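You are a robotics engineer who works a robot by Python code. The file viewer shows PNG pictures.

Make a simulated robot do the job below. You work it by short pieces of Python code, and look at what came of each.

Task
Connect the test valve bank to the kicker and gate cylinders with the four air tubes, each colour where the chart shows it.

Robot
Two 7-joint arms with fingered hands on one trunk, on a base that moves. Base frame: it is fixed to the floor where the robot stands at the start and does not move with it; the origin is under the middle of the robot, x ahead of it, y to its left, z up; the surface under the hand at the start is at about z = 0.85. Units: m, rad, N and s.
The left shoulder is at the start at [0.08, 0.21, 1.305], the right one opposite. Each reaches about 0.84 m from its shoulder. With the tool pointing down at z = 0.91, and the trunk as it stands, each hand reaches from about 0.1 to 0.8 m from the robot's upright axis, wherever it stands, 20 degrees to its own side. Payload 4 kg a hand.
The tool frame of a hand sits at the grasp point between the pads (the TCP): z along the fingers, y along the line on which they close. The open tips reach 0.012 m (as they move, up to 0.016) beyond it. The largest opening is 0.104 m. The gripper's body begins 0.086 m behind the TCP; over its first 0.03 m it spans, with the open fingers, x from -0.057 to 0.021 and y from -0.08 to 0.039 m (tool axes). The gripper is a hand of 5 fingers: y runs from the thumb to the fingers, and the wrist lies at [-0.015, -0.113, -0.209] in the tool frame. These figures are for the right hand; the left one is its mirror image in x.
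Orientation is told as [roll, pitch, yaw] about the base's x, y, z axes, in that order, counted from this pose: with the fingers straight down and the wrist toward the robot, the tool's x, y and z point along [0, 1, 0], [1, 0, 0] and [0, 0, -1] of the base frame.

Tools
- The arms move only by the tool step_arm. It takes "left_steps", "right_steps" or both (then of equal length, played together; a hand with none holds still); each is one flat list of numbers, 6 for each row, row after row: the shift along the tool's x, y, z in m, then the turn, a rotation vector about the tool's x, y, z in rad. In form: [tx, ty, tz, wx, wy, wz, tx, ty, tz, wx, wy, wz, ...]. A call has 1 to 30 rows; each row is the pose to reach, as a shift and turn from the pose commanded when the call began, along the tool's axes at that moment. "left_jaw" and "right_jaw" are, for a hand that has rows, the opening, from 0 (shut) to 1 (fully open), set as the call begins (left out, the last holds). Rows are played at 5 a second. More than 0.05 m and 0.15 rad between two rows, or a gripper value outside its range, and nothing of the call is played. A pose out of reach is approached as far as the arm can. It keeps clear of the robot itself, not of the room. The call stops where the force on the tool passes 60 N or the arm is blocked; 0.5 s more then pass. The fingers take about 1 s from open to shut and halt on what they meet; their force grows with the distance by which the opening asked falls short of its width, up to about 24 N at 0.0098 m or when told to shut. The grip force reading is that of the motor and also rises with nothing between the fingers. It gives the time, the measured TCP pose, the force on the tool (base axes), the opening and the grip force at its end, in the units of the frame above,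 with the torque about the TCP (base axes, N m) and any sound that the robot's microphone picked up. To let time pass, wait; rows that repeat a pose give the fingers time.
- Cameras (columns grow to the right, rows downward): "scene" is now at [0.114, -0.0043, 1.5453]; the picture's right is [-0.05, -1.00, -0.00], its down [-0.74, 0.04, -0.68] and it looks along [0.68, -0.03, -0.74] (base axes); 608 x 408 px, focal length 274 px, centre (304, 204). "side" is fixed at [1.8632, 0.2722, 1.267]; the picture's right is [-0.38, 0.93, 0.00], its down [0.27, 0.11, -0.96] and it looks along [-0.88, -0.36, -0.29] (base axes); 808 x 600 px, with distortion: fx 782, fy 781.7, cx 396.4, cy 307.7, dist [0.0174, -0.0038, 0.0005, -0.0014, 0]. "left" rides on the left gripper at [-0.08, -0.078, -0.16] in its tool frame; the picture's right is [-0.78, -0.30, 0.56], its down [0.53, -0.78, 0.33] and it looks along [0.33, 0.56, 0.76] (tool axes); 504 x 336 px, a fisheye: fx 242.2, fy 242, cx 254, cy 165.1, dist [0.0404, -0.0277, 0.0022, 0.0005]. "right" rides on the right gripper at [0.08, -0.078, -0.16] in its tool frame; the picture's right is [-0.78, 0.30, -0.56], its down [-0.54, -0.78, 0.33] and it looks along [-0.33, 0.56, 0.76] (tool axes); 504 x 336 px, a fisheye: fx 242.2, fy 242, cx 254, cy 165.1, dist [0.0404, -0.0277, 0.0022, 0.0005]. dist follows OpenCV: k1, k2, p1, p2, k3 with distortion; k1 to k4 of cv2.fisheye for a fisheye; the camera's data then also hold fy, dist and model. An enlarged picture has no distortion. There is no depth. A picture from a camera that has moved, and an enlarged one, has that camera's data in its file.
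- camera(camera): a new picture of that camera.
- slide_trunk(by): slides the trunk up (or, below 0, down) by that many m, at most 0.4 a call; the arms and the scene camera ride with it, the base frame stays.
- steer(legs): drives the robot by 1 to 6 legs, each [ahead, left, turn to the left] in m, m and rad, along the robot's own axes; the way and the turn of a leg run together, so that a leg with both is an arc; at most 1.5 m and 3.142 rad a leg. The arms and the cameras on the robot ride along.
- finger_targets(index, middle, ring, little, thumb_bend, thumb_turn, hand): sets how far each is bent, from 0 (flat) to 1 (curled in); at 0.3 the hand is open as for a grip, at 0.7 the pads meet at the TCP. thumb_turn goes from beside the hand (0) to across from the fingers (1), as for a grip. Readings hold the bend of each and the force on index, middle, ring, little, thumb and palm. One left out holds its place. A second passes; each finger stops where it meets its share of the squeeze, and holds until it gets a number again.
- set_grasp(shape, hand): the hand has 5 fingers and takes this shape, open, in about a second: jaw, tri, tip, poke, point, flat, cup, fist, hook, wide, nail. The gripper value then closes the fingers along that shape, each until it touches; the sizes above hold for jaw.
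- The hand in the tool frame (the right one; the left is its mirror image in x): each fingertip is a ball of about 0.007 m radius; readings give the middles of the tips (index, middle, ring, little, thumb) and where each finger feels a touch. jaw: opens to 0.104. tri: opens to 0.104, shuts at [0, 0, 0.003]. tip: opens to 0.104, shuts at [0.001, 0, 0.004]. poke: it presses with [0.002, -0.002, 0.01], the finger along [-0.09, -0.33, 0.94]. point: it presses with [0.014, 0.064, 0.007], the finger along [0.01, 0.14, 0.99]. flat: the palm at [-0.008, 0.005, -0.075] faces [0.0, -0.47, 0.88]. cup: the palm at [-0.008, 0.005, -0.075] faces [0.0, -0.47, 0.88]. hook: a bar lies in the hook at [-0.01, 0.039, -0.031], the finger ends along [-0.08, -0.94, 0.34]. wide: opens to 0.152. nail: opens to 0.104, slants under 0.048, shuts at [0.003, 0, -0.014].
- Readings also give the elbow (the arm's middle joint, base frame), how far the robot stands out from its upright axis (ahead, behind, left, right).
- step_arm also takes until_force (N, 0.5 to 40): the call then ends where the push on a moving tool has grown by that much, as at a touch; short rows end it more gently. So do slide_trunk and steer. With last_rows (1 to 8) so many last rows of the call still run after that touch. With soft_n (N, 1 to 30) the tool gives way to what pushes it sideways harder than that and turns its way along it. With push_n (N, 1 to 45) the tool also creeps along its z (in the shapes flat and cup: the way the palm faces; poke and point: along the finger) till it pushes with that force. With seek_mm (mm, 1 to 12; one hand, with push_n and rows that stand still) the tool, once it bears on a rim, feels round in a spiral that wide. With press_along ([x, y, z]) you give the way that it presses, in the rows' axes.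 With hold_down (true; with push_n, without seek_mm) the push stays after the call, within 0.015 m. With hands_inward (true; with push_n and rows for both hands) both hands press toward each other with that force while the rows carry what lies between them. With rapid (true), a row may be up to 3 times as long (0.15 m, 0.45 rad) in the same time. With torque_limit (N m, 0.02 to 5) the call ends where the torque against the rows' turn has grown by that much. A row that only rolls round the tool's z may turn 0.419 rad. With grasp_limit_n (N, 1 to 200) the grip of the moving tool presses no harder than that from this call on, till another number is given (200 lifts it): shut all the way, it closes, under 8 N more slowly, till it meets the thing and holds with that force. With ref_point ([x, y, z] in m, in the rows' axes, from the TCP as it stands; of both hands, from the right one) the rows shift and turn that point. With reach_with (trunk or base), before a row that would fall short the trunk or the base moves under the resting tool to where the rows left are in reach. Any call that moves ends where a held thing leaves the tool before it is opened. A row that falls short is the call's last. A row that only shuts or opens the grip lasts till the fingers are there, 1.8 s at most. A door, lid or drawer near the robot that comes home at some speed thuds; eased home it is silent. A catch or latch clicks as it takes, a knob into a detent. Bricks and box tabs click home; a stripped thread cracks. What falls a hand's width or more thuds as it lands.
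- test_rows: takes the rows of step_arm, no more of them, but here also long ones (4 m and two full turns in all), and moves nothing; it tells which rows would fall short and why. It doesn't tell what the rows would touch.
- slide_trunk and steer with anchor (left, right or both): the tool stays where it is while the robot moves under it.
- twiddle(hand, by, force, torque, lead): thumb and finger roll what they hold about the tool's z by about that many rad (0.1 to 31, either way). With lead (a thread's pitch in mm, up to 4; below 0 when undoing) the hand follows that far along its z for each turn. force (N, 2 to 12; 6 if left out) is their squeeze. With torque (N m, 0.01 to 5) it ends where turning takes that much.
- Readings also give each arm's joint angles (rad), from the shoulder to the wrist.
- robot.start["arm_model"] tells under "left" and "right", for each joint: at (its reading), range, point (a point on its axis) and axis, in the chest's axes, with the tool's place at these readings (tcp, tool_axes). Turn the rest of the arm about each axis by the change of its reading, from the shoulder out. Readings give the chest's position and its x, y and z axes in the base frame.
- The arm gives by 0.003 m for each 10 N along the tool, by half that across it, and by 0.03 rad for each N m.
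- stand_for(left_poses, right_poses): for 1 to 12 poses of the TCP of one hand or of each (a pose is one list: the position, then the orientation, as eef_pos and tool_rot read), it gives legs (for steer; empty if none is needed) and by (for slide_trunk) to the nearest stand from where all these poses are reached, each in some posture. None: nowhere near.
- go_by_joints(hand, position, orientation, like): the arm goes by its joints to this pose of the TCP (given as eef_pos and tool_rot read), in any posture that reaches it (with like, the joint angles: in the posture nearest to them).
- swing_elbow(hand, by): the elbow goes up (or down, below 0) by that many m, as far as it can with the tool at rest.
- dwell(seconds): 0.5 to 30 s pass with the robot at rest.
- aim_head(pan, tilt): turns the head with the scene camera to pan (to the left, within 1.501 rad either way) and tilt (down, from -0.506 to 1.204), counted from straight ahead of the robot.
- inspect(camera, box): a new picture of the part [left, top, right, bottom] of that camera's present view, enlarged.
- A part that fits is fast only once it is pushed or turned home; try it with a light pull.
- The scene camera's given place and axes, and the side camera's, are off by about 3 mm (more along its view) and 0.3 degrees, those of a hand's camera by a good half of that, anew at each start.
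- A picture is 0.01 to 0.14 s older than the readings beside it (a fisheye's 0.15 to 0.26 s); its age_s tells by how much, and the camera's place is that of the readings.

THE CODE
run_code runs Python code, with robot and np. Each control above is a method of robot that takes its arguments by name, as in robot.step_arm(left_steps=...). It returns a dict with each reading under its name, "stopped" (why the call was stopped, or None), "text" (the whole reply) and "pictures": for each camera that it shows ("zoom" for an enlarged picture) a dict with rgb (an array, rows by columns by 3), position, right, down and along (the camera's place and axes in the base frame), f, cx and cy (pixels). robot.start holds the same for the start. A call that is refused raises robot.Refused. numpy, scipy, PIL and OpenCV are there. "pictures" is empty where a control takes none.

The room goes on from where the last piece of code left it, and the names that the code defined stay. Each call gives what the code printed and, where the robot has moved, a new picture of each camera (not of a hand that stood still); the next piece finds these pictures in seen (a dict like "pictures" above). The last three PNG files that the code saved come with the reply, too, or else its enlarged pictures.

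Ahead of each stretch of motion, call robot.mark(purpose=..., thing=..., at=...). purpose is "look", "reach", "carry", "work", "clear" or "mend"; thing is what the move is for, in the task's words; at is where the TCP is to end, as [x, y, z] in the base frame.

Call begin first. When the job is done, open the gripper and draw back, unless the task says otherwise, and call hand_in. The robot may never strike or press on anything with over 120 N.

Request:
begin()

```text
The code runs in /workdir/runs/start0.
t: 0.0
left_eef_pos: [0.5597, 0.1935, 1.1908]
left_tool_rot: [0.001, 0.002, 0.001]
left_wrist_force: [0.3, -0.6, 0.4]
left_wrist_torque: [0.02, -0.01, 0.01]
left_gripper_width: 0.1037
left_grasp_force: 0.0
left_shape: jaw
left_bend: [0.3, 0.3, 0.3, 0.3, 0.3, 0.97]
left_finger forces: [0.0, 0.0, 0.0, 0.0, 0.0, 0.1]
left_fingertips: [[-0.0065, 0.0577, 0.0035], [0.0113, 0.0584, 0.0033], [0.0282, 0.0596, 0.0002], [0.0431, 0.057, -0.019], [-0.0004, -0.0597, 0.002]]
left_joint angles: [0.054, 1.002, -0.077, 1.662, 0.066, -2.012, 0.058]
left_elbow: [0.3222, 0.2248, 1.1258]
right_eef_pos: [0.5144, -0.2789, 1.1574]
right_tool_rot: [0.002, 0.001, 0.001]
right_wrist_force: [0.0, -0.7, 0.2]
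right_wrist_torque: [0.02, -0.03, 0.02]
right_gripper_width: 0.1036
right_grasp_force: 0.0
right_shape: jaw
right_bend: [0.3, 0.3, 0.3, 0.3, 0.3, 0.97]
right_finger forces: [0.0, 0.0, 0.1, 0.0, 0.0, 0.0]
right_fingertips: [[0.0056, 0.058, 0.0032], [-0.0112, 0.059, 0.0041], [-0.0286, 0.0593, 0.0], [-0.0434, 0.0564, -0.0182], [-0.0001, -0.0588, 0.0017]]
right_joint angles: [0.408, 0.857, -0.187, 1.831, 0.316, -2.012, -0.005]
right_elbow: [0.2745, -0.297, 1.0921]
trunk travel left (down, up): [-0.68, 0.16]
robot x, y, heading: [0.0017, -0.0003, -0.001]
stands out: [0.636, 0.27, 0.278, 0.357]
chest position: [0.004, -0.0007, 1.3043]
chest axes: [[1.0, 0.0, -0.003], [0.0, 1.0, 0.0003], [0.003, -0.0003, 1.0]]
head pan, tilt: [-0.047, 0.826]
at 0 s; pictures: scene, right, left, side
```

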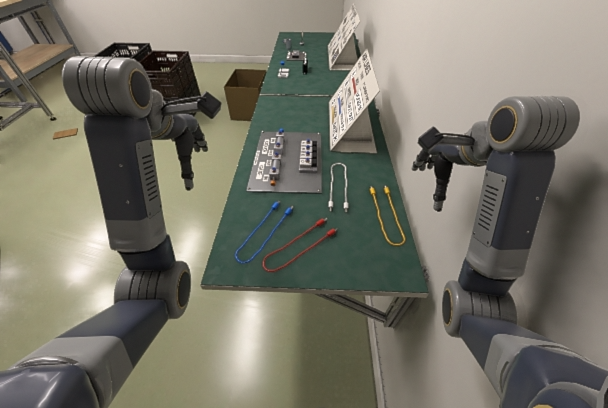

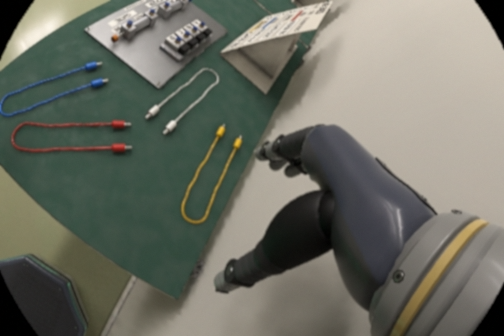

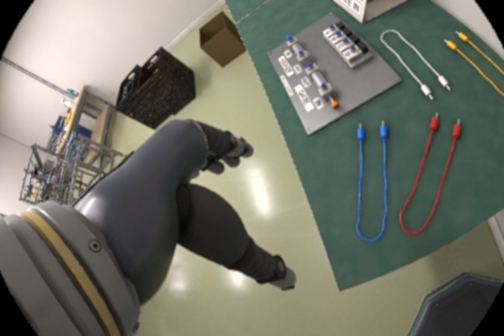

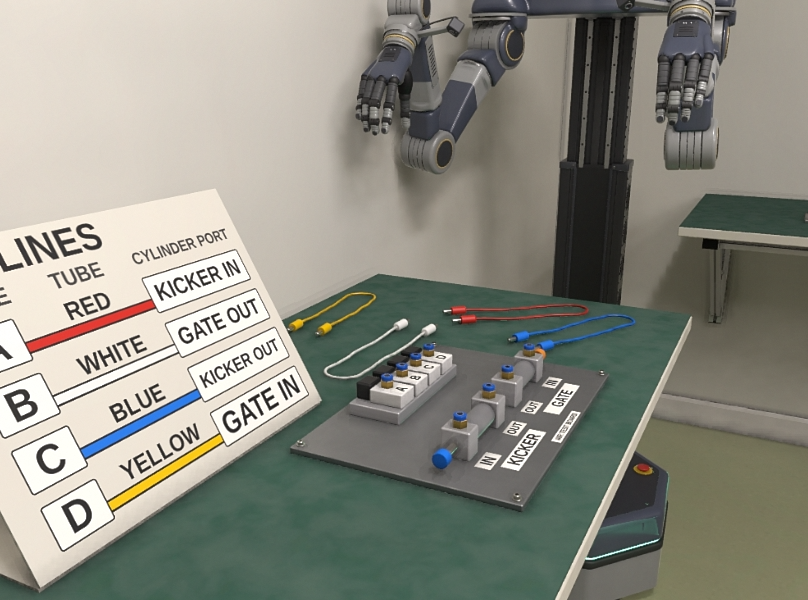

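```python
import json
print(robot.start.keys())
print(robot.start["arm_model"])
for k,v in robot.start["pictures"].items():
    print(k,{a:b for a,b in v.items() if a!='rgb'})
z1=robot.inspect(camera="side",box=[340,320,620,520])
z2=robot.inspect(camera="scene",box=[235,115,335,205])
z3=robot.inspect(camera="scene",box=[300,40,400,160])
print(z1["text"]); print({a:b for a,b in z1["pictures"]["zoom"].items() if a!='rgb'}, z1["pictures"]["zoom"]["rgb"].shape)
```

```text
dict_keys(['stopped', 'text', 't', 'left_eef_pos', 'left_tool_rot', 'left_wrist_force', 'left_wrist_torque', 'left_gripper_width', 'left_grasp_force', 'left_shape', 'left_bend', 'left_finger forces', 'left_fingertips', 'left_joint angles', 'left_elbow', 'right_eef_pos', 'right_tool_rot', 'right_wrist_force', 'right_wrist_torque', 'right_gripper_width', 'right_grasp_force', 'right_shape', 'right_bend', 'right_finger forces', 'right_fingertips', 'right_joint angles', 'right_elbow', 'trunk travel left (down, up)', 'robot x, y, heading', 'stands out', 'chest position', 'chest axes', 'head pan, tilt', 'pictures', 'arm_model'])
{'left': {'at': [0.05463, 1.00199, -0.07697, 1.66155, 0.0658, -2.01271, 0.0569], 'range': [[-1.8675, 1.8675], [-1.15192, 2.16421], [-2.56563, 2.56563], [0.03491, 2.56563], [-2.86234, 2.86234], [-2.00713, 2.00713], [-3.00197, 3.00197]], 'point': [[0.0759, 0.2104, 0.0703], [0.0761, 0.2104, 0.0003], [0.152, 0.2145, -0.048], [0.3182, 0.2251, -0.1774], [0.3446, 0.2194, -0.0831], [0.4383, 0.2089, 0.0978], [0.4806, 0.2089, 0.0421]], 'axis': [[-0.003, 0.0003, 1.0], [0.0546, -0.9985, 0.0005], [-0.8429, -0.0458, 0.5361], [0.0133, -0.9978, -0.0645], [-0.4593, 0.0512, -0.8868], [-0.0452, -0.9984, -0.0342], [-0.6055, 0.0002, 0.7958]], 'slides': [False, False, False, False, False, False, False], 'tcp':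 [0.5527, 0.1939, -0.1109], 'tool_axes': [[0.0, 1.0, -0.0002], [1.0, 0.0, 0.0046], [0.0046, -0.0002, -1.0]]}, 'right': {'at': [0.40876, 0.85643, -0.18605, 1.83068, 0.3159, -2.01149, -0.00576], 'range': [[-1.8675, 1.8675], [-1.15192, 2.16421], [-2.56563, 2.56563], [0.03491, 2.56563], [-2.86234, 2.86234], [-2.00713, 2.00713], [-3.00197, 3.00197]], 'point': [[0.0759, -0.2096, 0.0704], [0.0761, -0.2096, 0.0004], [0.1387, -0.2366, -0.0584], [0.2714, -0.298, -0.2104], [0.2989, -0.2923, -0.1164], [0.393, -0.2935, 0.0646], [0.4354, -0.2934, 0.0089]], 'axis': [[0.003, -0.0003, -1.0], [-0.3974, -0.9176, -0.0009], [0.6952, -0.3004, -0.653], [-0.2798, -0.9499, 0.1392], [0.4612, -0.0058, 0.8873], [-0.0044, -1.0, -0.0043], [0.6057, 0.0008, -0.7957]], 'slides': [False, False, False, False, False, False, False], 'tcp': [0.5075, -0.2783, -0.1441], 'tool_axes': [[-0.0002, 1.0, 0.0008], [1.0, 0.0002, 0.0049], [0.0049, 0.0008, -1.0]]}}
scene {'position': array([ 0.114 , -0.0043,  1.5453]), 'right': array([-4.790e-02, -9.989e-01, -2.000e-04]), 'down': array([-0.7361,  0.0354, -0.6759]), 'along': array([ 0.6751, -0.0323, -0.737 ]), 'f': 273.8, 'cx': 304.0, 'cy': 204.0, 'age_s': 0.046}
right {'position': array([ 0.4379, -0.1996,  1.3174]), 'right': array([ 0.2955, -0.7772,  0.5556]), 'down': array([-0.7786, -0.533 , -0.3313]), 'along': array([ 0.5536, -0.3347, -0.7626]), 'f': 242.2, 'cx': 254.0, 'cy': 165.1, 'fy': 242.0, 'dist': array([ 0.0404, -0.0277,  0.0022,  0.0005]), 'model': 'fisheye', 'age_s': 0.215}
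left {'position': array([0.4826, 0.1136, 1.3513]), 'right': array([-0.2953, -0.7767, -0.5564]), 'down': array([-0.7775,  0.5338, -0.3325]), 'along': array([ 0.5553,  0.3343, -0.7614]), 'f': 242.2, 'cx': 254.0, 'cy': 165.1, 'fy': 242.0, 'dist': array([ 0.0404, -0.0277,  0.0022,  0.0005]), 'model': 'fisheye', 'age_s': 0.183}
side {'position': array([1.8632, 0.2722, 1.267 ]), 'right': array([-0.3791,  0.9254,  0.    ]), 'down': array([ 0.2725,  0.1116, -0.9556]), 'along': array([-0.8843, -0.3623, -0.2945]), 'f': 782.0, 'cx': 396.4, 'cy': 307.7, 'fy': 781.7, 'dist': array([ 0.0174, -0.0038,  0.0005, -0.0014,  0.    ]), 'model': 'radial', 'age_s': 0.096}
2.89 times; it has an f, cx and cy of its own
{'position': array([1.8632, 0.2722, 1.267 ]), 'right': array([-0.3791,  0.9254,  0.    ]), 'down': array([ 0.2725,  0.1116, -0.9556]), 'along': array([-0.8843, -0.3623, -0.2945]), 'f': 2257.3, 'cx': 162.5, 'cy': -22.5, 'age_s': 0.096} (603, 808, 3)
at 0 s; pictures: 002_zoom.png, 003_zoom.png, 004_zoom.png
```

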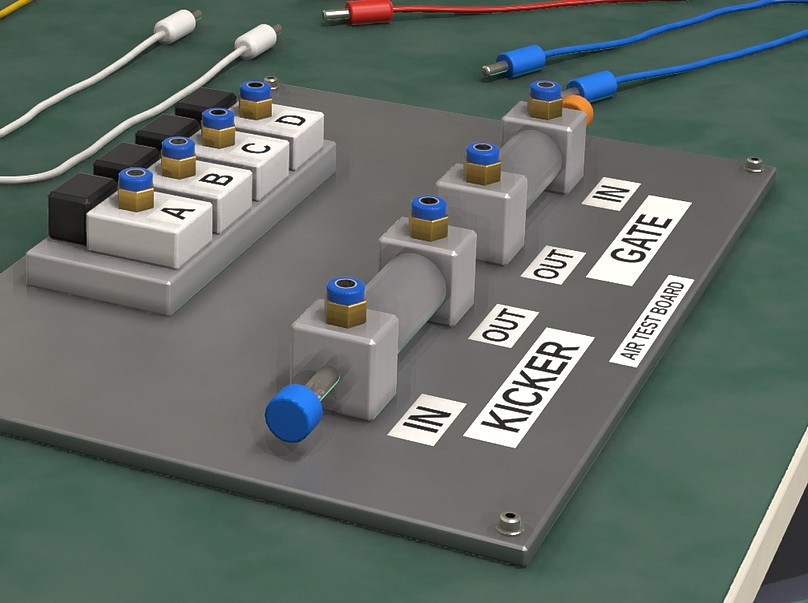

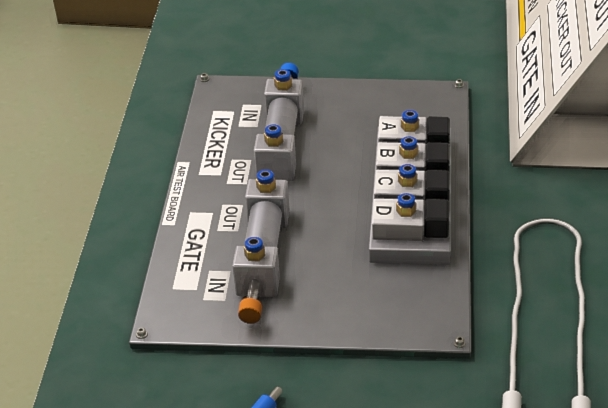

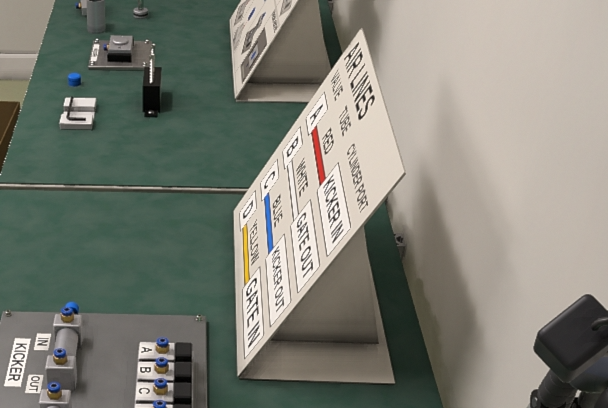

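```python
import cv2
from PIL import Image
from scipy.spatial.transform import Rotation as Rot
def Z(cam,box):
    return robot.inspect(camera=cam,box=[int(b) for b in box])["pictures"]["zoom"]
def ray(p,u,v):
    if 'dist' in p and p.get('model')=='fisheye':
        K=np.array([[p['f'],0,p['cx']],[0,p['fy'],p['cy']],[0,0,1.]])
        x,y=cv2.fisheye.undistortPoints(np.array([[[u,v]]],float),K,np.array(p['dist'],float)).ravel()
    elif 'dist' in p:
        K=np.array([[p['f'],0,p['cx']],[0,p['fy'],p['cy']],[0,0,1.]])
        x,y=cv2.undistortPoints(np.array([[[u,v]]],float),K,np.array(p['dist'],float)).ravel()
    else:
        x,y=(u-p['cx'])/p['f'],(v-p['cy'])/p['f']
    d=np.array(p['along'])+x*np.array(p['right'])+y*np.array(p['down'])
    return np.array(p['position'],float),d/np.linalg.norm(d)
def proj(p,X):
    d=np.array(X,float)-p['position']
    c=np.array([d@p['right'],d@p['down'],d@p['along']])
    if 'dist' in p:
        K=np.array([[p['f'],0,p['cx']],[0,p['fy'],p['cy']],[0,0,1.]])
        if p.get('model')=='fisheye':
            return cv2.fisheye.projectPoints(c.reshape(1,1,3),np.zeros(3),np.zeros(3),K,np.array(p['dist'],float))[0].ravel()
        return cv2.projectPoints(c.reshape(1,1,3),np.zeros(3),np.zeros(3),K,np.array(p['dist'],float))[0].ravel()
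    return np.array([p['cx']+p['f']*c[0]/c[2],p['cy']+p['f']*c[1]/c[2]])
def onz(p,u,v,z):
    o,d=ray(p,u,v); return o+d*(z-o[2])/d[2]
def tri(*rs):
    A=np.zeros((3,3));b=np.zeros(3)
    for o,d in rs:
        M=np.eye(3)-np.outer(d,d);A+=M;b+=M@o
    X=np.linalg.solve(A,b)
    return X,[round(float(np.linalg.norm(np.cross(X-o,d))),4) for o,d in rs]
np.set_printoptions(precision=4,suppress=True,linewidth=160)
zs1=z1["pictures"]["zoom"]; zc1=z2["pictures"]["zoom"]
zc2=Z("scene",[255,180,355,247])
zs2=Z("side",[430,285,565,385])
zs3=Z("side",[280,280,450,400])
```

```text
at 0 s; pictures: 005_zoom.png, 006_zoom.png, 007_zoom.png
```

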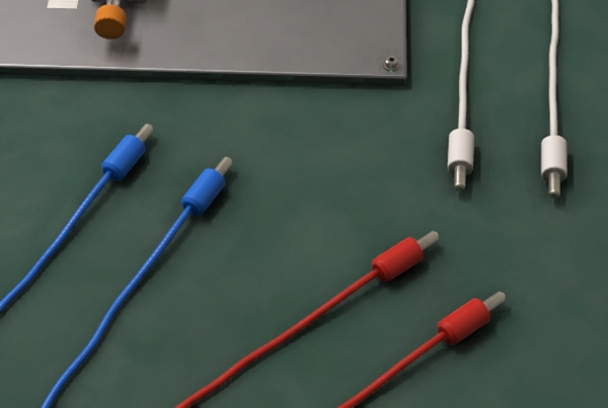

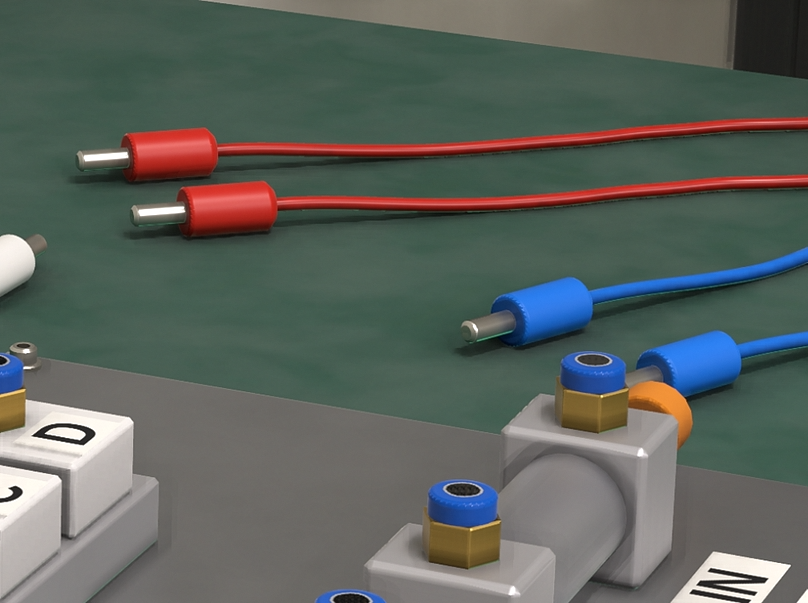

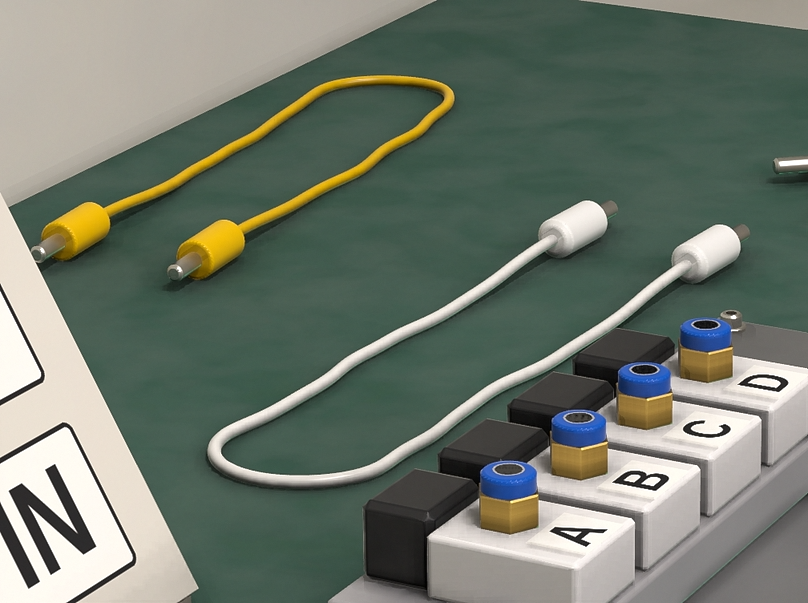

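```python
side_ports={'A':(135.5,172.5),'B':(178.5,142.5),'C':(218,113),'D':(255.5,87),'KI':(346,283.5),'KO':(428.5,201),'GO':(482,147.5),'GI':(545.5,86)}
sc_ports={'A':(410,115),'B':(409,142.5),'C':(407.5,170),'D':(406,199.5),'KI':(282,74.5),'KO':(273,129.5),'GO':(265,175),'GI':(254,243)}
P0={}
for k in side_ports:
    X,e=tri(ray(zs1,*side_ports[k]),ray(zc1,*sc_ports[k])); P0[k]=X; print(k,X,e)
# screws
for a,b in [((510,517),(204,75.5)),((754,160),(141,331)),((271,79),(458.5,340))]:
    print('screw',tri(ray(zs1,*a),ray(zc1,*b)))
# tips
print('red far tip',tri(ray(zs2,80,160),ray(zc2,502,295)))
print('red near tip',tri(ray(zs2,134,215),ray(zc2,436,235)))
print('blue tip',tri(ray(zs2,468,331),ray(zc2,228,160)))
print('white1',tri(ray(zs3,573,227),ray(zc2,554,157)))
print('white2',tri(ray(zs3,706,252),ray(zc2,461,151)))
zs4=Z("side",[360,325,495,425])
zs5=Z("side",[425,335,560,435])
zc3=Z("scene",[320,155,420,250])
```

```text
A [ 1.0479 -0.0702  0.9068] [0.0039, 0.0039]
B [ 1.0075 -0.067   0.9063] [0.0039, 0.0039]
C [ 0.9678 -0.0635  0.9068] [0.004, 0.004]
D [ 0.9282 -0.06    0.9066] [0.0039, 0.0039]
KI [1.1172 0.0445 0.9064] [0.0033, 0.0033]
KO [1.0297 0.0515 0.9071] [0.0031, 0.0031]
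GO [0.9641 0.057  0.9076] [0.0032, 0.0032]
GI [0.8761 0.0642 0.9077] [0.0029, 0.0029]
screw (array([1.1856, 0.1255, 0.8633]), [0.0024, 0.0024])
screw (array([0.8235, 0.155 , 0.8654]), [0.0026, 0.0026])
screw (array([ 0.8046, -0.0952,  0.8646]), [0.0046, 0.0046])
red far tip (array([ 0.6344, -0.1389,  0.8602]), [0.0044, 0.0044])
red near tip (array([ 0.676 , -0.1088,  0.8599]), [0.0041, 0.0041])
blue tip (array([0.7343, 0.0014, 0.8601]), [0.0036, 0.0036])
white1 (array([ 0.7293, -0.1804,  0.86  ]), [0.0045, 0.0045])
white2 (array([ 0.736 , -0.1291,  0.8599]), [0.0043, 0.0043])
at 0 s; pictures: 008_zoom.png, 009_zoom.png, 010_zoom.png
```

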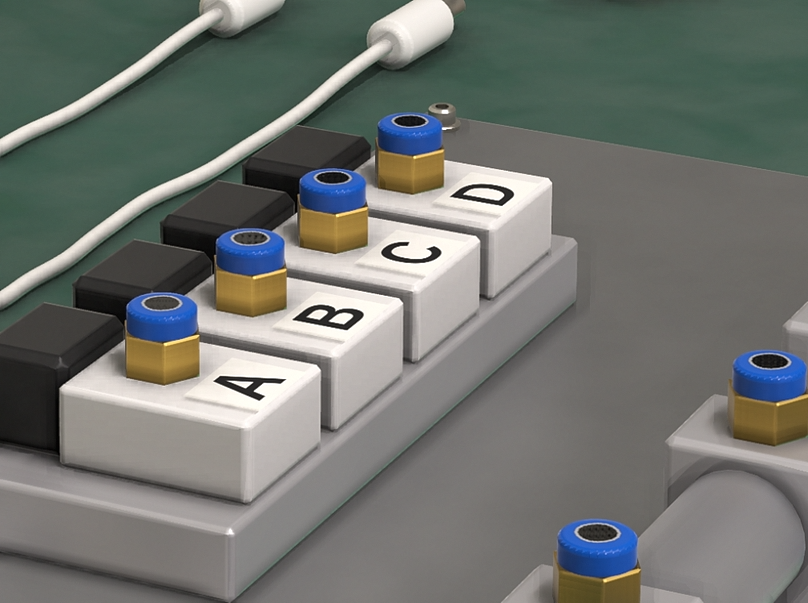

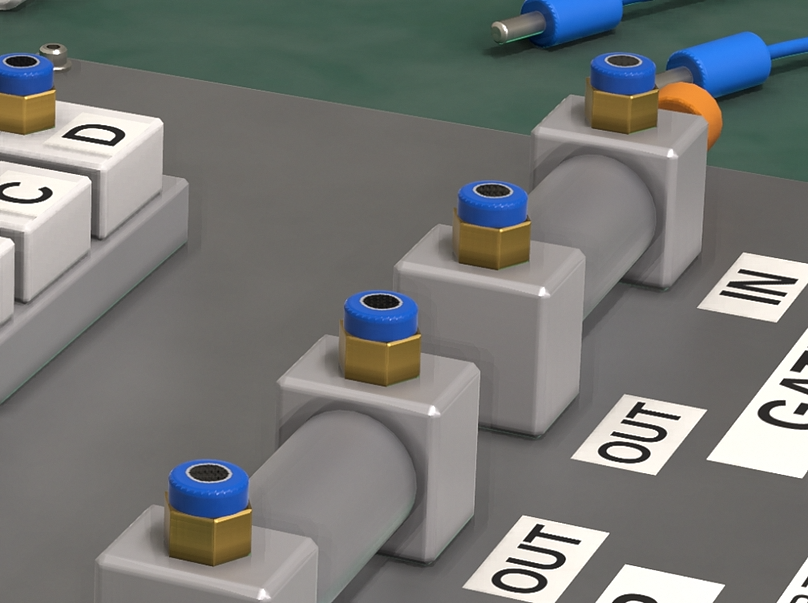

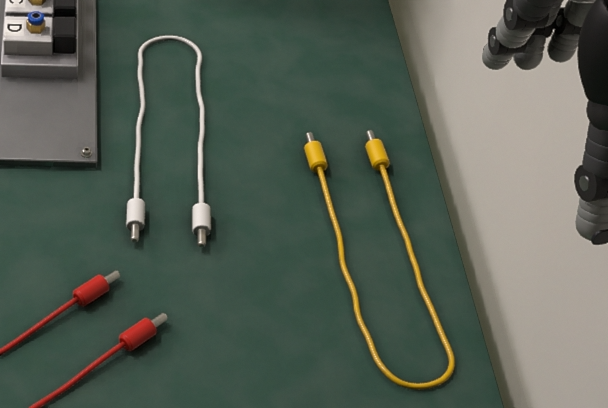

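```python
S0=robot.start["pictures"]["scene"]; SD=robot.start["pictures"]["side"]
for n,uv in dict(nl=(201,285),nr=(427,293),fl=(260,94),fr=(372,96)).items(): print(n,onz(S0,*uv,0.85))
print('side corners',onz(SD,380,274,0.85),onz(SD,691,317,0.85),onz(SD,557,598,0.85))
print('wall foot',onz(S0,380,400,0),onz(S0,372,325,0))
zc4=z3["pictures"]["zoom"]
print('chart foot',onz(zc4,239,378,0.85),onz(zc4,395,381,0.85),onz(zc4,233,207,0.85))
print('chart top',tri(ray(zc4,405,173),ray(SD,216,189)))
print('box',onz(S0,232,120,0),onz(S0,195,100,0))
def plug(p,tip,front,rear,z=0.8585):
    t,f,r=[onz(p,*q,z) for q in (tip,front,rear)]
    d=t-r
    print(' tip',t,'front',f,'rear',r,'len',np.linalg.norm(d).round(4),'dir',np.degrees(np.arctan2(d[1],d[0])).round(1))
print('yellow');plug(zc3,(309,133),(312,143),(319,166));plug(zc3,(369.5,131),(374,141),(381,164))
print('white');plug(zc2,(459.5,187),(460,166),(461.5,134));plug(zc2,(555,192),(554,172),(554,141))
print('blue');plug(zc2,(149,127),(136,143),(111,172));plug(zc2,(228,160),(215,176),(191,207))
print('red');plug(zc2,(436,235),(415,247),(381,269));plug(zc2,(502,295),(481,308),(446,333))
def plen(p,pts): 
    X=np.array([onz(p,*q,0.853) for q in pts]); return np.linalg.norm(np.diff(X,axis=0),axis=1).sum(),X
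print('yellow',plen(zc3,[(319,168),(338,230),(345,270),(362,325),(385,372),(415,386),(445,377),(451,360),(430,305),(410,260),(398,220),(382,166)]))
print('white',plen(zc3,[(136,198),(141,100),(140,55),(150,41),(168,37),(187,41),(198,55),(201,100),(201,203)]))
print('red',plen(S0,[(317,224),(290,243),(267,257),(263,265),(268,270),(276,269),(300,254),(328,235)]))
print('blue',plen(S0,[(273,209),(255,231),(237,251),(236,259),(242,262),(250,259),(270,235),(286,214)]))
zz=Z("side",[560,200,808,400]); zz2=Z("scene",[290,270,450,400]); zz3=Z("side",[540,400,808,600])
```

```text
nl [0.4668 0.2584 0.85  ]
nr [ 0.4151 -0.3455  0.85  ]
fl [1.5758 0.166  0.85  ]
fr [ 1.5233 -0.4393  0.85  ]
side corners [ 0.4012 -0.3641  0.85  ] [0.4671 0.255  0.85  ] [1.3093 0.1878 0.85  ]
wall foot [ 0.2847 -0.364   0.    ] [ 0.6181 -0.3993  0.    ]
chart foot [ 1.0452 -0.1616  0.85  ] [ 1.0299 -0.352   0.85  ] [ 1.4801 -0.2021  0.85  ]
chart top (array([ 1.0307, -0.3129,  1.115 ]), [0.0044, 0.0044])
box [2.7796 0.6362 0.    ] [3.2477 1.1282 0.    ]
yellow
 tip [ 0.8199 -0.2817  0.8585] front [ 0.8078 -0.2816  0.8585] rear [ 0.7807 -0.2815  0.8585] len 0.0392 dir -0.2
 tip [ 0.8198 -0.3332  0.8585] front [ 0.8077 -0.334   0.8585] rear [ 0.7806 -0.3329  0.8585] len 0.0393 dir -0.4
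white
 tip [ 0.7086 -0.1213  0.8585] front [ 0.7239 -0.1234  0.8585] rear [ 0.748  -0.1269  0.8585] len 0.0398 dir 171.9
 tip [ 0.7025 -0.173   0.8585] front [ 0.717  -0.1747  0.8585] rear [ 0.7402 -0.1782  0.8585] len 0.038 dir 172.1
blue
 tip [0.7619 0.0491 0.8585] front [0.7499 0.0562 0.8585] rear [0.7288 0.0696 0.8585] len 0.039 dir -31.8
 tip [0.7346 0.0049 0.8585] front [0.7231 0.0123 0.8585] rear [0.7013 0.0256 0.8585] len 0.0392 dir -31.8
red
 tip [ 0.6753 -0.1049  0.8585] front [ 0.6677 -0.093   0.8585] rear [ 0.6538 -0.0737  0.8585] len 0.0379 dir -55.3
 tip [ 0.6337 -0.1349  0.8585] front [ 0.6259 -0.123   0.8585] rear [ 0.611  -0.1033  0.8585] len 0.0389 dir -54.3
yellow (np.float64(0.4622780778814235), array([[ 0.7838, -0.2832,  0.853 ],
       [ 0.7152, -0.2832,  0.853 ],
       [ 0.6746, -0.2791,  0.853 ],
       [ 0.6222, -0.2793,  0.853 ],
       [ 0.5804, -0.2855,  0.853 ],
       [ 0.5676, -0.3035,  0.853 ],
       [ 0.5741, -0.3267,  0.853 ],
       [ 0.5883, -0.3353,  0.853 ],
       [ 0.6381, -0.3343,  0.853 ],
       [ 0.6821, -0.3314,  0.853 ],
       [ 0.7234, -0.3331,  0.853 ],
       [ 0.7836, -0.3358,  0.853 ]]))
white (np.float64(0.443110658653467), array([[ 0.7572, -0.1284,  0.853 ],
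       [ 0.8739, -0.1461,  0.853 ],
       [ 0.9344, -0.1523,  0.853 ],
       [ 0.9537, -0.1638,  0.853 ],
       [ 0.9587, -0.1812,  0.853 ],
       [ 0.9521, -0.1979,  0.853 ],
       [ 0.9318, -0.205 ,  0.853 ],
       [ 0.8713, -0.1985,  0.853 ],
       [ 0.7492, -0.1799,  0.853 ]]))
red (np.float64(0.4593046376372197), array([[ 0.659 , -0.0722,  0.853 ],
       [ 0.5898,  0.0155,  0.853 ],
       [ 0.5441,  0.0831,  0.853 ],
       [ 0.5183,  0.0933,  0.853 ],
       [ 0.5017,  0.0785,  0.853 ],
       [ 0.5038,  0.0561,  0.853 ],
       [ 0.5496, -0.0133,  0.853 ],
       [ 0.614 , -0.1029,  0.853 ]]))
blue (np.float64(0.4599102329053969), array([[0.7303, 0.0709, 0.853 ],
       [0.6404, 0.1249, 0.853 ],
       [0.5689, 0.1728, 0.853 ],
       [0.5417, 0.1725, 0.853 ],
       [0.5309, 0.1541, 0.853 ],
       [0.5397, 0.132 , 0.853 ],
       [0.6227, 0.0772, 0.853 ],
       [0.706 , 0.0272, 0.853 ]]))
at 0 s; pictures: 011_zoom.png, 012_zoom.png, 013_zoom.png
```

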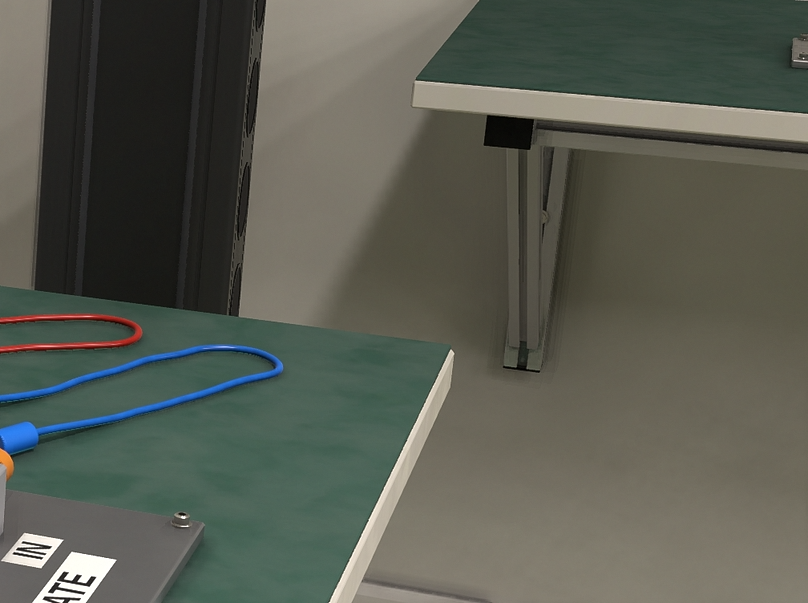

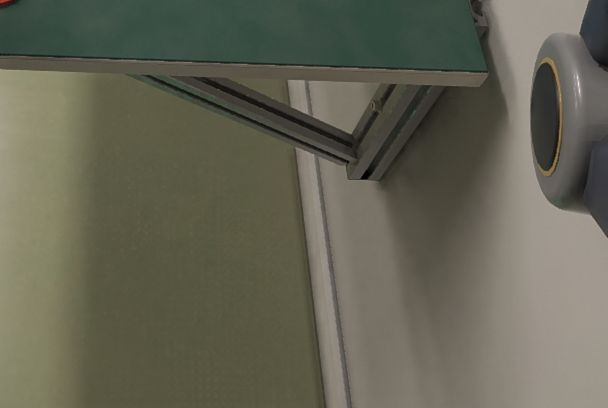

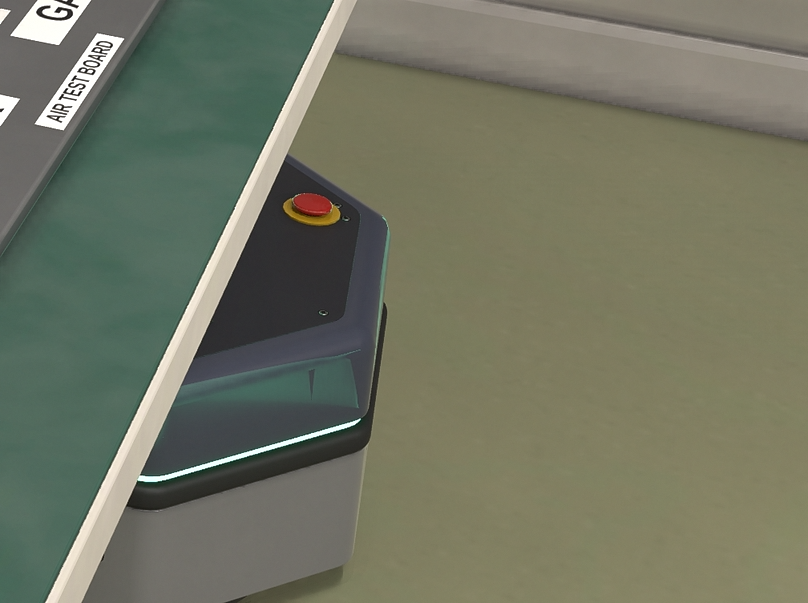

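```python
print('rear bench corner',onz(SD,680,227,0.85),onz(SD,705,194,0.85))
AM=robot.start["arm_model"]
R0=np.array([[0,1,0],[1,0,0],[0,0,-1.]]).T   # columns: tool x,y,z in base
def rpy2R(r): return Rot.from_euler('xyz',r).as_matrix()@R0
def R2rpy(R): return Rot.from_matrix(R@R0.T).as_euler('xyz')
def rv(v): return cv2.Rodrigues(np.array(v,float))[0]
def lg(R): return Rot.from_matrix(R).as_rotvec()
class Arm:
    def __init__(s,h):
        m=AM[h]; s.at=np.array(m['at']); s.rg=np.array(m['range']); s.pt=np.array(m['point']); s.ax=np.array(m['axis']); s.ax/=np.linalg.norm(s.ax,axis=1)[:,None]
        s.tcp=np.array(m['tcp']); s.R=np.array(m['tool_axes']).T
    def fk(s,q):
        R=np.eye(3); t=np.zeros(3); P=[];A=[]
        for i in range(7):
            p=R@s.pt[i]+t; a=R@s.ax[i]; P.append(p);A.append(a)
            Ri=rv(a*(q[i]-s.at[i])); R=Ri@R; t=Ri@(t-p)+p
        return R@s.tcp+t,R@s.R,np.array(P),np.array(A)
    def ik(s,p,R,q0,it=60,null=0.15):
        q=np.array(q0,float); mid=s.rg.mean(1); half=(s.rg[:,1]-s.rg[:,0])/2
        for k in range(it):
            x,Rx,P,A=s.fk(q)
            e=np.r_[p-x,0.3*lg(R@Rx.T)]
            J=np.vstack([np.cross(A,x-P).T,0.3*A.T])
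            Ji=J.T@np.linalg.inv(J@J.T+1e-4*np.eye(6))
            g=-((q-mid)/half)**5*(null if k<it-10 else 0)
            dq=Ji@e+(np.eye(7)-Ji@J)@g
            n=np.abs(dq).max()
            if n>0.3:dq*=0.3/n
            q=np.clip(q+dq,s.rg[:,0],s.rg[:,1])
        x,Rx,P,A=s.fk(q)
        return q,np.linalg.norm(p-x)+0.3*np.linalg.norm(lg(R@Rx.T)),np.minimum(q-s.rg[:,0],s.rg[:,1]-q).min(),P
ARM={h:Arm(h) for h in('left','right')}
TH=np.radians(-4.85); E1=np.array([np.cos(TH),np.sin(TH),0]);E2=np.array([-np.sin(TH),np.cos(TH),0]);UP=np.array([0,0,1.])
EDGE=np.array([0.467,0.257,0])
def stand(al,off,zc): return (EDGE+al*E1+off*E2+zc*UP, rv(UP*(TH-np.pi/2)))
def sgn(h): return 1 if h=='right' else -1
def pin_tool(h,a): return np.array([sgn(h)*np.cos(a),0,np.sin(a)])
def R_pick(h,a,ang,roll=0):
    d=np.array([np.cos(ang),np.sin(ang),0]); dn=rv(d*roll)@(-UP)
    pt=pin_tool(h,a); dt=np.array([-sgn(h)*np.sin(a),0,np.cos(a)])
    return np.c_[d,dn,np.cross(d,dn)]@np.c_[pt,dt,np.cross(pt,dt)].T
def R_ins(h,a,ang):
    # the pick pose for pin heading ang, pitched pin-down by 90 degrees
    d=np.array([np.cos(ang),np.sin(ang),0])
    return rv(np.cross(d,-UP)*np.pi/2)@R_pick(h,a,ang)
def solve(h,st,p,R,q0=None):
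    c,Rc=st
    return ARM[h].ik(Rc.T@(np.array(p)-c),Rc.T@R,ARM[h].at if q0 is None else q0)
a=np.radians(45)
picks={'y1':([0.795,-0.2815,0.858],0),'y2':([0.795,-0.333,0.858],0),'b1':([0.739,0.063,0.858],-32),'b2':([0.712,0.019,0.858],-32),'r1':([0.661,-0.083,0.858],-55),'r2':([0.618,-0.113,0.858],-55)}
wp={'w1':([0.736,-0.125,0.858],172),'w2':([0.729,-0.176,0.858],172)}
for st_ in [(0.45,0.2,1.25),(0.5,0.2,1.25),(0.55,0.2,1.2),(0.5,0.16,1.2)]:
    st=stand(*st_); print(st_,st[0])
    for k,(p,an) in picks.items():
        q,e,m,P=solve('right',st,p,R_pick('right',a,np.radians(an))); print('  ',k,q.round(2),round(e,3),round(m,2),'elbow z',round(P[3][2]+st[0][2],2))
    for k,(p,an) in wp.items():
        q,e,m,P=solve('left',st,p,R_pick('left',a,np.radians(an))); print('  ',k,q.round(2),round(e,3),round(m,2),'elbow z',round(P[3][2]+st[0][2],2))
    for k in P0:
        s=''
        for an in (-35,-5,25,55,85):
            q,e,m,P=solve('right',st,P0[k]+0.02*UP,R_ins('right',a,np.radians(an))); s+=f' | {an}: {e:.3f} {m:.2f} {P[3][2]+st[0][2]:.2f}'
        print('  ',k,s)
```

```text
rear bench corner [-0.3714  0.1903  0.85  ] [-1.0122  0.2355  0.85  ]
(0.45, 0.2, 1.25) [0.9323 0.4182 1.25  ]
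   y1 [ 0.06  1.01  0.06  0.22  1.   -0.85 -0.47] 0.0 0.19 elbow z 1.08
   y2 [ 0.09  1.34  0.21  0.03  1.06 -0.69 -0.76] 0.301 0.0 elbow z 1.16
   b1 [ 0.36 -0.55 -0.01  2.02  0.77 -0.77  0.03] 0.0 0.55 elbow z 1.0
   b2 [ 0.38 -0.35 -0.01  1.92  0.73 -0.86  0.09] 0.0 0.65 elbow z 0.98
   r1 [ 0.28 -0.08 -0.14  1.73  0.02 -0.68  1.  ] 0.0 0.84 elbow z 0.95
   r2 [ 0.3   0.05 -0.05  1.6   0.17 -0.7   0.83] 0.0 0.97 elbow z 0.95
   w1 [-0.47  0.49 -0.02  1.07  0.45 -0.67  0.49] 0.0 1.04 elbow z 0.98
   w2 [-0.44  0.67  0.02  0.8   0.55 -0.62  0.34] 0.0 0.77 elbow z 1.0
   A  | -35: 0.528 0.00 1.28 | -5: 0.067 0.00 1.16 | 25: 0.000 0.41 1.04 | 55: 0.000 0.74 1.00 | 85: 0.000 1.02 0.98
   B  | -35: 0.394 0.00 1.24 | -5: 0.000 0.21 1.09 | 25: 0.000 0.40 1.02 | 55: 0.000 0.75 0.99 | 85: 0.000 0.91 0.97
   C  | -35: 0.200 0.00 1.19 | -5: 0.000 0.17 1.05 | 25: 0.000 0.40 1.00 | 55: 0.000 0.79 0.97 | 85: 0.000 0.82 0.96
   D  | -35: 0.000 0.04 1.11 | -5: 0.000 0.18 1.02 | 25: 0.000 0.42 0.98 | 55: 0.000 0.81 0.96 | 85: 0.000 0.75 0.95
   KI  | -35: 0.521 0.00 1.29 | -5: 0.153 0.00 1.18 | 25: 0.000 0.22 1.05 | 55: 0.000 0.50 1.00 | 85: 0.000 0.91 0.98
   KO  | -35: 0.037 0.00 1.13 | -5: 0.000 0.05 1.03 | 25: 0.000 0.20 0.99 | 55: 0.000 0.53 0.97 | 85: 0.000 0.65 0.95
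   GO  | -35: 0.000 0.05 1.08 | -5: 0.000 0.09 1.00 | 25: 0.000 0.21 0.96 | 55: 0.000 0.65 0.95 | 85: 0.000 0.49 0.96
   GI  | -35: 0.000 0.14 1.04 | -5: 0.000 0.06 0.96 | 25: 0.000 0.30 0.95 | 55: 0.000 0.41 0.98 | 85: 0.000 0.34 0.98
(0.5, 0.2, 1.25) [0.9821 0.414  1.25  ]
   y1 [ 0.15  1.07  0.1   0.11  1.   -0.9  -0.58] 0.0 0.07 elbow z 1.09
   y2 [ 0.17  1.26  0.17  0.03  0.99 -0.8  -0.67] 0.175 0.0 elbow z 1.14
   b1 [ 0.48 -0.46  0.11  1.98  0.9  -0.97 -0.13] 0.0 0.59 elbow z 0.99
   b2 [ 0.48 -0.26  0.1   1.86  0.84 -1.02 -0.06] 0.0 0.7 elbow z 0.97
   r1 [ 0.36 -0.04 -0.04  1.69  0.25 -0.71  0.72] 0.0 0.87 elbow z 0.95
   r2 [ 0.38  0.11  0.03  1.54  0.35 -0.74  0.59] 0.0 1.02 elbow z 0.95
   w1 [-0.55  0.58 -0.05  0.94  0.35 -0.59  0.64] 0.0 0.9 elbow z 0.99
   w2 [-0.52  0.77 -0.02  0.64  0.49 -0.51  0.44] 0.0 0.6 elbow z 1.02
   A  | -35: 0.355 0.00 1.23 | -5: 0.000 0.19 1.08 | 25: 0.000 0.40 1.01 | 55: 0.000 0.76 0.98 | 85: 0.000 0.89 0.97
   B  | -35: 0.126 0.00 1.17 | -5: 0.000 0.17 1.04 | 25: 0.000 0.41 0.99 | 55: 0.000 0.80 0.97 | 85: 0.000 0.80 0.96
   C  | -35: 0.000 0.02 1.09 | -5: 0.000 0.18 1.01 | 25: 0.000 0.43 0.98 | 55: 0.000 0.79 0.96 | 85: 0.000 0.73 0.95
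   D  | -35: 0.000 0.05 1.05 | -5: 0.000 0.20 0.99 | 25: 0.000 0.47 0.97 | 55: 0.000 0.70 0.95 | 85: 0.000 0.69 0.95
   KI  | -35: 0.304 0.00 1.23 | -5: 0.000 0.03 1.07 | 25: 0.000 0.20 1.01 | 55: 0.000 0.50 0.98 | 85: 0.000 0.76 0.96
   KO  | -35: 0.000 0.01 1.08 | -5: 0.000 0.09 1.00 | 25: 0.000 0.21 0.97 | 55: 0.000 0.61 0.95 | 85: 0.000 0.52 0.95
   GO  | -35: 0.000 0.12 1.06 | -5: 0.000 0.08 0.98 | 25: 0.000 0.24 0.95 | 55: 0.000 0.50 0.96 | 85: 0.000 0.39 0.97
   GI  | -35: 0.000 0.13 1.01 | -5: 0.000 0.04 0.95 | 25: 0.000 0.53 0.96 | 55: 0.000 0.31 1.00 | 85: 0.000 0.30 0.98
(0.55, 0.2, 1.2) [1.0319 0.4098 1.2   ]
   y1 [ 0.24  1.06  0.08  0.3   0.92 -1.07 -0.45] 0.0 0.27 elbow z 1.04
   y2 [ 0.26  1.45  0.21  0.03  0.97 -0.84 -0.75] 0.337 0.0 elbow z 1.15
   b1 [ 0.51 -0.3   0.28  2.05  0.93 -1.26 -0.07] 0.0 0.52 elbow z 0.92
   b2 [ 0.54 -0.11  0.22  1.92  0.85 -1.29 -0.02] 0.0 0.65 elbow z 0.9
   r1 [ 0.42  0.06  0.07  1.76  0.38 -0.93  0.58] 0.0 0.8 elbow z 0.9
   r2 [ 0.45  0.22  0.11  1.59  0.43 -0.94  0.49] 0.0 0.98 elbow z 0.9
   w1 [-0.64  0.71 -0.06  0.91  0.21 -0.66  0.82] 0.0 0.88 elbow z 0.96
   w2 [-0.6   0.89 -0.02  0.6   0.32 -0.56  0.65] 0.0 0.57 elbow z 1.0
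   A  | -35: 0.010 0.00 1.08 | -5: 0.000 0.13 0.99 | 25: 0.000 0.32 0.95 | 55: 0.000 0.65 0.93 | 85: 0.000 0.70 0.92
   B  | -35: 0.000 0.03 1.04 | -5: 0.000 0.17 0.97 | 25: 0.000 0.34 0.93 | 55: 0.000 0.68 0.92 | 85: 0.000 0.64 0.91
   C  | -35: 0.000 0.12 1.02 | -5: 0.000 0.19 0.95 | 25: 0.000 0.37 0.92 | 55: 0.000 0.59 0.91 | 85: 0.000 0.59 0.91
   D  | -35: 0.000 0.18 1.01 | -5: 0.000 0.20 0.94 | 25: 0.000 0.42 0.91 | 55: 0.000 0.52 0.90 | 85: 0.000 0.56 0.90
   KI  | -35: 0.032 0.00 1.08 | -5: 0.000 0.10 0.99 | 25: 0.000 0.16 0.94 | 55: 0.000 0.40 0.92 | 85: 0.000 0.53 0.90
   KO  | -35: 0.000 0.13 1.05 | -5: 0.000 0.11 0.95 | 25: 0.000 0.16 0.91 | 55: 0.000 0.45 0.90 | 85: 0.000 0.31 0.91
   GO  | -35: 0.000 0.18 1.01 | -5: 0.000 0.07 0.92 | 25: 0.000 0.19 0.90 | 55: 0.000 0.27 0.92 | 85: 0.000 0.21 0.92
   GI  | -35: 0.000 0.18 0.96 | -5: 0.000 0.02 0.90 | 25: 0.000 0.30 0.92 | 55: 0.000 0.11 0.95 | 85: 0.000 0.19 0.92
(0.5, 0.16, 1.2) [0.9787 0.3742 1.2   ]
   y1 [ 0.18  0.79 -0.02  0.77  0.9  -1.11 -0.2 ] 0.0 0.74 elbow z 0.98
   y2 [ 0.14  1.06  0.07  0.3   0.92 -0.98 -0.38] 0.0 0.26 elbow z 1.04
   b1 [ 0.51 -0.58  0.2   2.19  0.95 -1.1  -0.11] 0.0 0.37 elbow z 0.96
   b2 [ 0.48 -0.36  0.19  2.09  0.87 -1.17 -0.  ] 0.0 0.48 elbow z 0.93
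   r1 [ 0.38 -0.14 -0.01  1.94  0.27 -0.87  0.7 ] 0.0 0.63 elbow z 0.91
   r2 [ 0.41  0.03  0.06  1.8   0.36 -0.92  0.6 ] 0.0 0.77 elbow z 0.9
   w1 [-0.59  0.49 -0.06  1.24  0.22 -0.78  0.8 ] 0.0 1.21 elbow z 0.93
   w2 [-0.56  0.64 -0.02  1.02  0.3  -0.72  0.67] 0.0 0.98 elbow z 0.95
   A  | -35: 0.084 0.00 1.14 | -5: 0.000 0.09 1.00 | 25: 0.000 0.25 0.95 | 55: 0.000 0.55 0.93 | 85: 0.000 0.69 0.92
   B  | -35: 0.016 0.00 1.06 | -5: 0.000 0.14 0.98 | 25: 0.000 0.26 0.94 | 55: 0.000 0.58 0.92 | 85: 0.000 0.60 0.91
   C  | -35: 0.000 0.08 1.04 | -5: 0.000 0.17 0.96 | 25: 0.000 0.28 0.92 | 55: 0.000 0.60 0.91 | 85: 0.000 0.52 0.90
   D  | -35: 0.000 0.16 1.03 | -5: 0.000 0.17 0.94 | 25: 0.000 0.30 0.92 | 55: 0.000 0.50 0.90 | 85: 0.000 0.47 0.90
   KI  | -35: 0.108 0.00 1.14 | -5: 0.000 0.03 1.02 | 25: 0.000 0.11 0.96 | 55: 0.000 0.32 0.93 | 85: 0.000 0.62 0.92
   KO  | -35: 0.000 0.06 1.07 | -5: 0.000 0.07 0.97 | 25: 0.000 0.10 0.92 | 55: 0.000 0.37 0.91 | 85: 0.000 0.35 0.90
   GO  | -35: 0.000 0.14 1.04 | -5: 0.000 0.03 0.94 | 25: 0.000 0.08 0.91 | 55: 0.000 0.35 0.91 | 85: 0.000 0.19 0.93
   GI  | -35: 0.000 0.15 0.98 | -5: 0.015 0.00 0.91 | 25: 0.000 0.37 0.93 | 55: 0.000 0.12 0.95 | 85: 0.000 0.08 0.95
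at 0 s; pictures: none, as the robot has not moved
```

```python
robot.mark(purpose="reach",thing="yellow air tube",at=[0.795,-0.282,0.86])
r=robot.set_grasp(shape="tip",hand="right")
print(r["text"])
za=Z("side",[335,20,470,145]); zb=Z("right",[190,100,400,310]); zc=Z("scene",[400,120,500,220])
```

```text
t: 0.9
left_eef_pos: [0.5593, 0.1939, 1.1907]
left_tool_rot: [0.001, 0.002, 0.001]
left_wrist_force: [-0.3, 0.8, 0.2]
left_wrist_torque: [-0.01, -0.01, 0.03]
left_gripper_width: 0.1037
left_grasp_force: 0.0
left_shape: jaw
left_bend: [0.3, 0.3, 0.3, 0.3, 0.3, 0.97]
left_finger forces: [0.1, 0.0, 0.1, 0.0, 0.1, 0.0]
left_fingertips: [[-0.0065, 0.0577, 0.0035], [0.0113, 0.0584, 0.0033], [0.0282, 0.0596, 0.0002], [0.0431, 0.057, -0.019], [-0.0004, -0.0597, 0.002]]
left_joint angles: [0.056, 1.002, -0.077, 1.662, 0.066, -2.014, 0.056]
left_elbow: [0.3222, 0.2248, 1.1258]
right_eef_pos: [0.5145, -0.2793, 1.1578]
right_tool_rot: [0.002, 0.001, 0.001]
right_wrist_force: [-0.2, 0.0, -0.6]
right_wrist_torque: [0.03, 0.03, -0.02]
right_gripper_width: 0.1034
right_grasp_force: 0.1
right_shape: tip
right_bend: [0.31, 0.9, 0.92, 0.92, 0.3, 0.97]
right_finger forces: [0.0, 0.0, 0.1, 0.0, 0.1, 0.1]
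right_fingertips: [[0.001, 0.0583, 0.0029], [-0.0088, -0.0041, -0.0438], [-0.0247, -0.0083, -0.0496], [-0.0357, -0.0102, -0.0552], [-0.0001, -0.0588, 0.0017]]
right_joint angles: [0.408, 0.859, -0.185, 1.829, 0.316, -2.012, -0.005]
right_elbow: [0.2744, -0.2984, 1.0957]
trunk travel left (down, up): [-0.68, 0.16]
robot x, y, heading: [0.0017, -0.0003, -0.001]
stands out: [0.636, 0.27, 0.278, 0.357]
chest position: [0.0039, -0.0007, 1.3043]
chest axes: [[1.0, 0.0, -0.0029], [0.0, 1.0, 0.0003], [0.0029, -0.0003, 1.0]]
head pan, tilt: [-0.047, 0.826]
at 1 s; pictures: scene, side, 015_zoom.png, 016_zoom.png, 017_zoom.png
```

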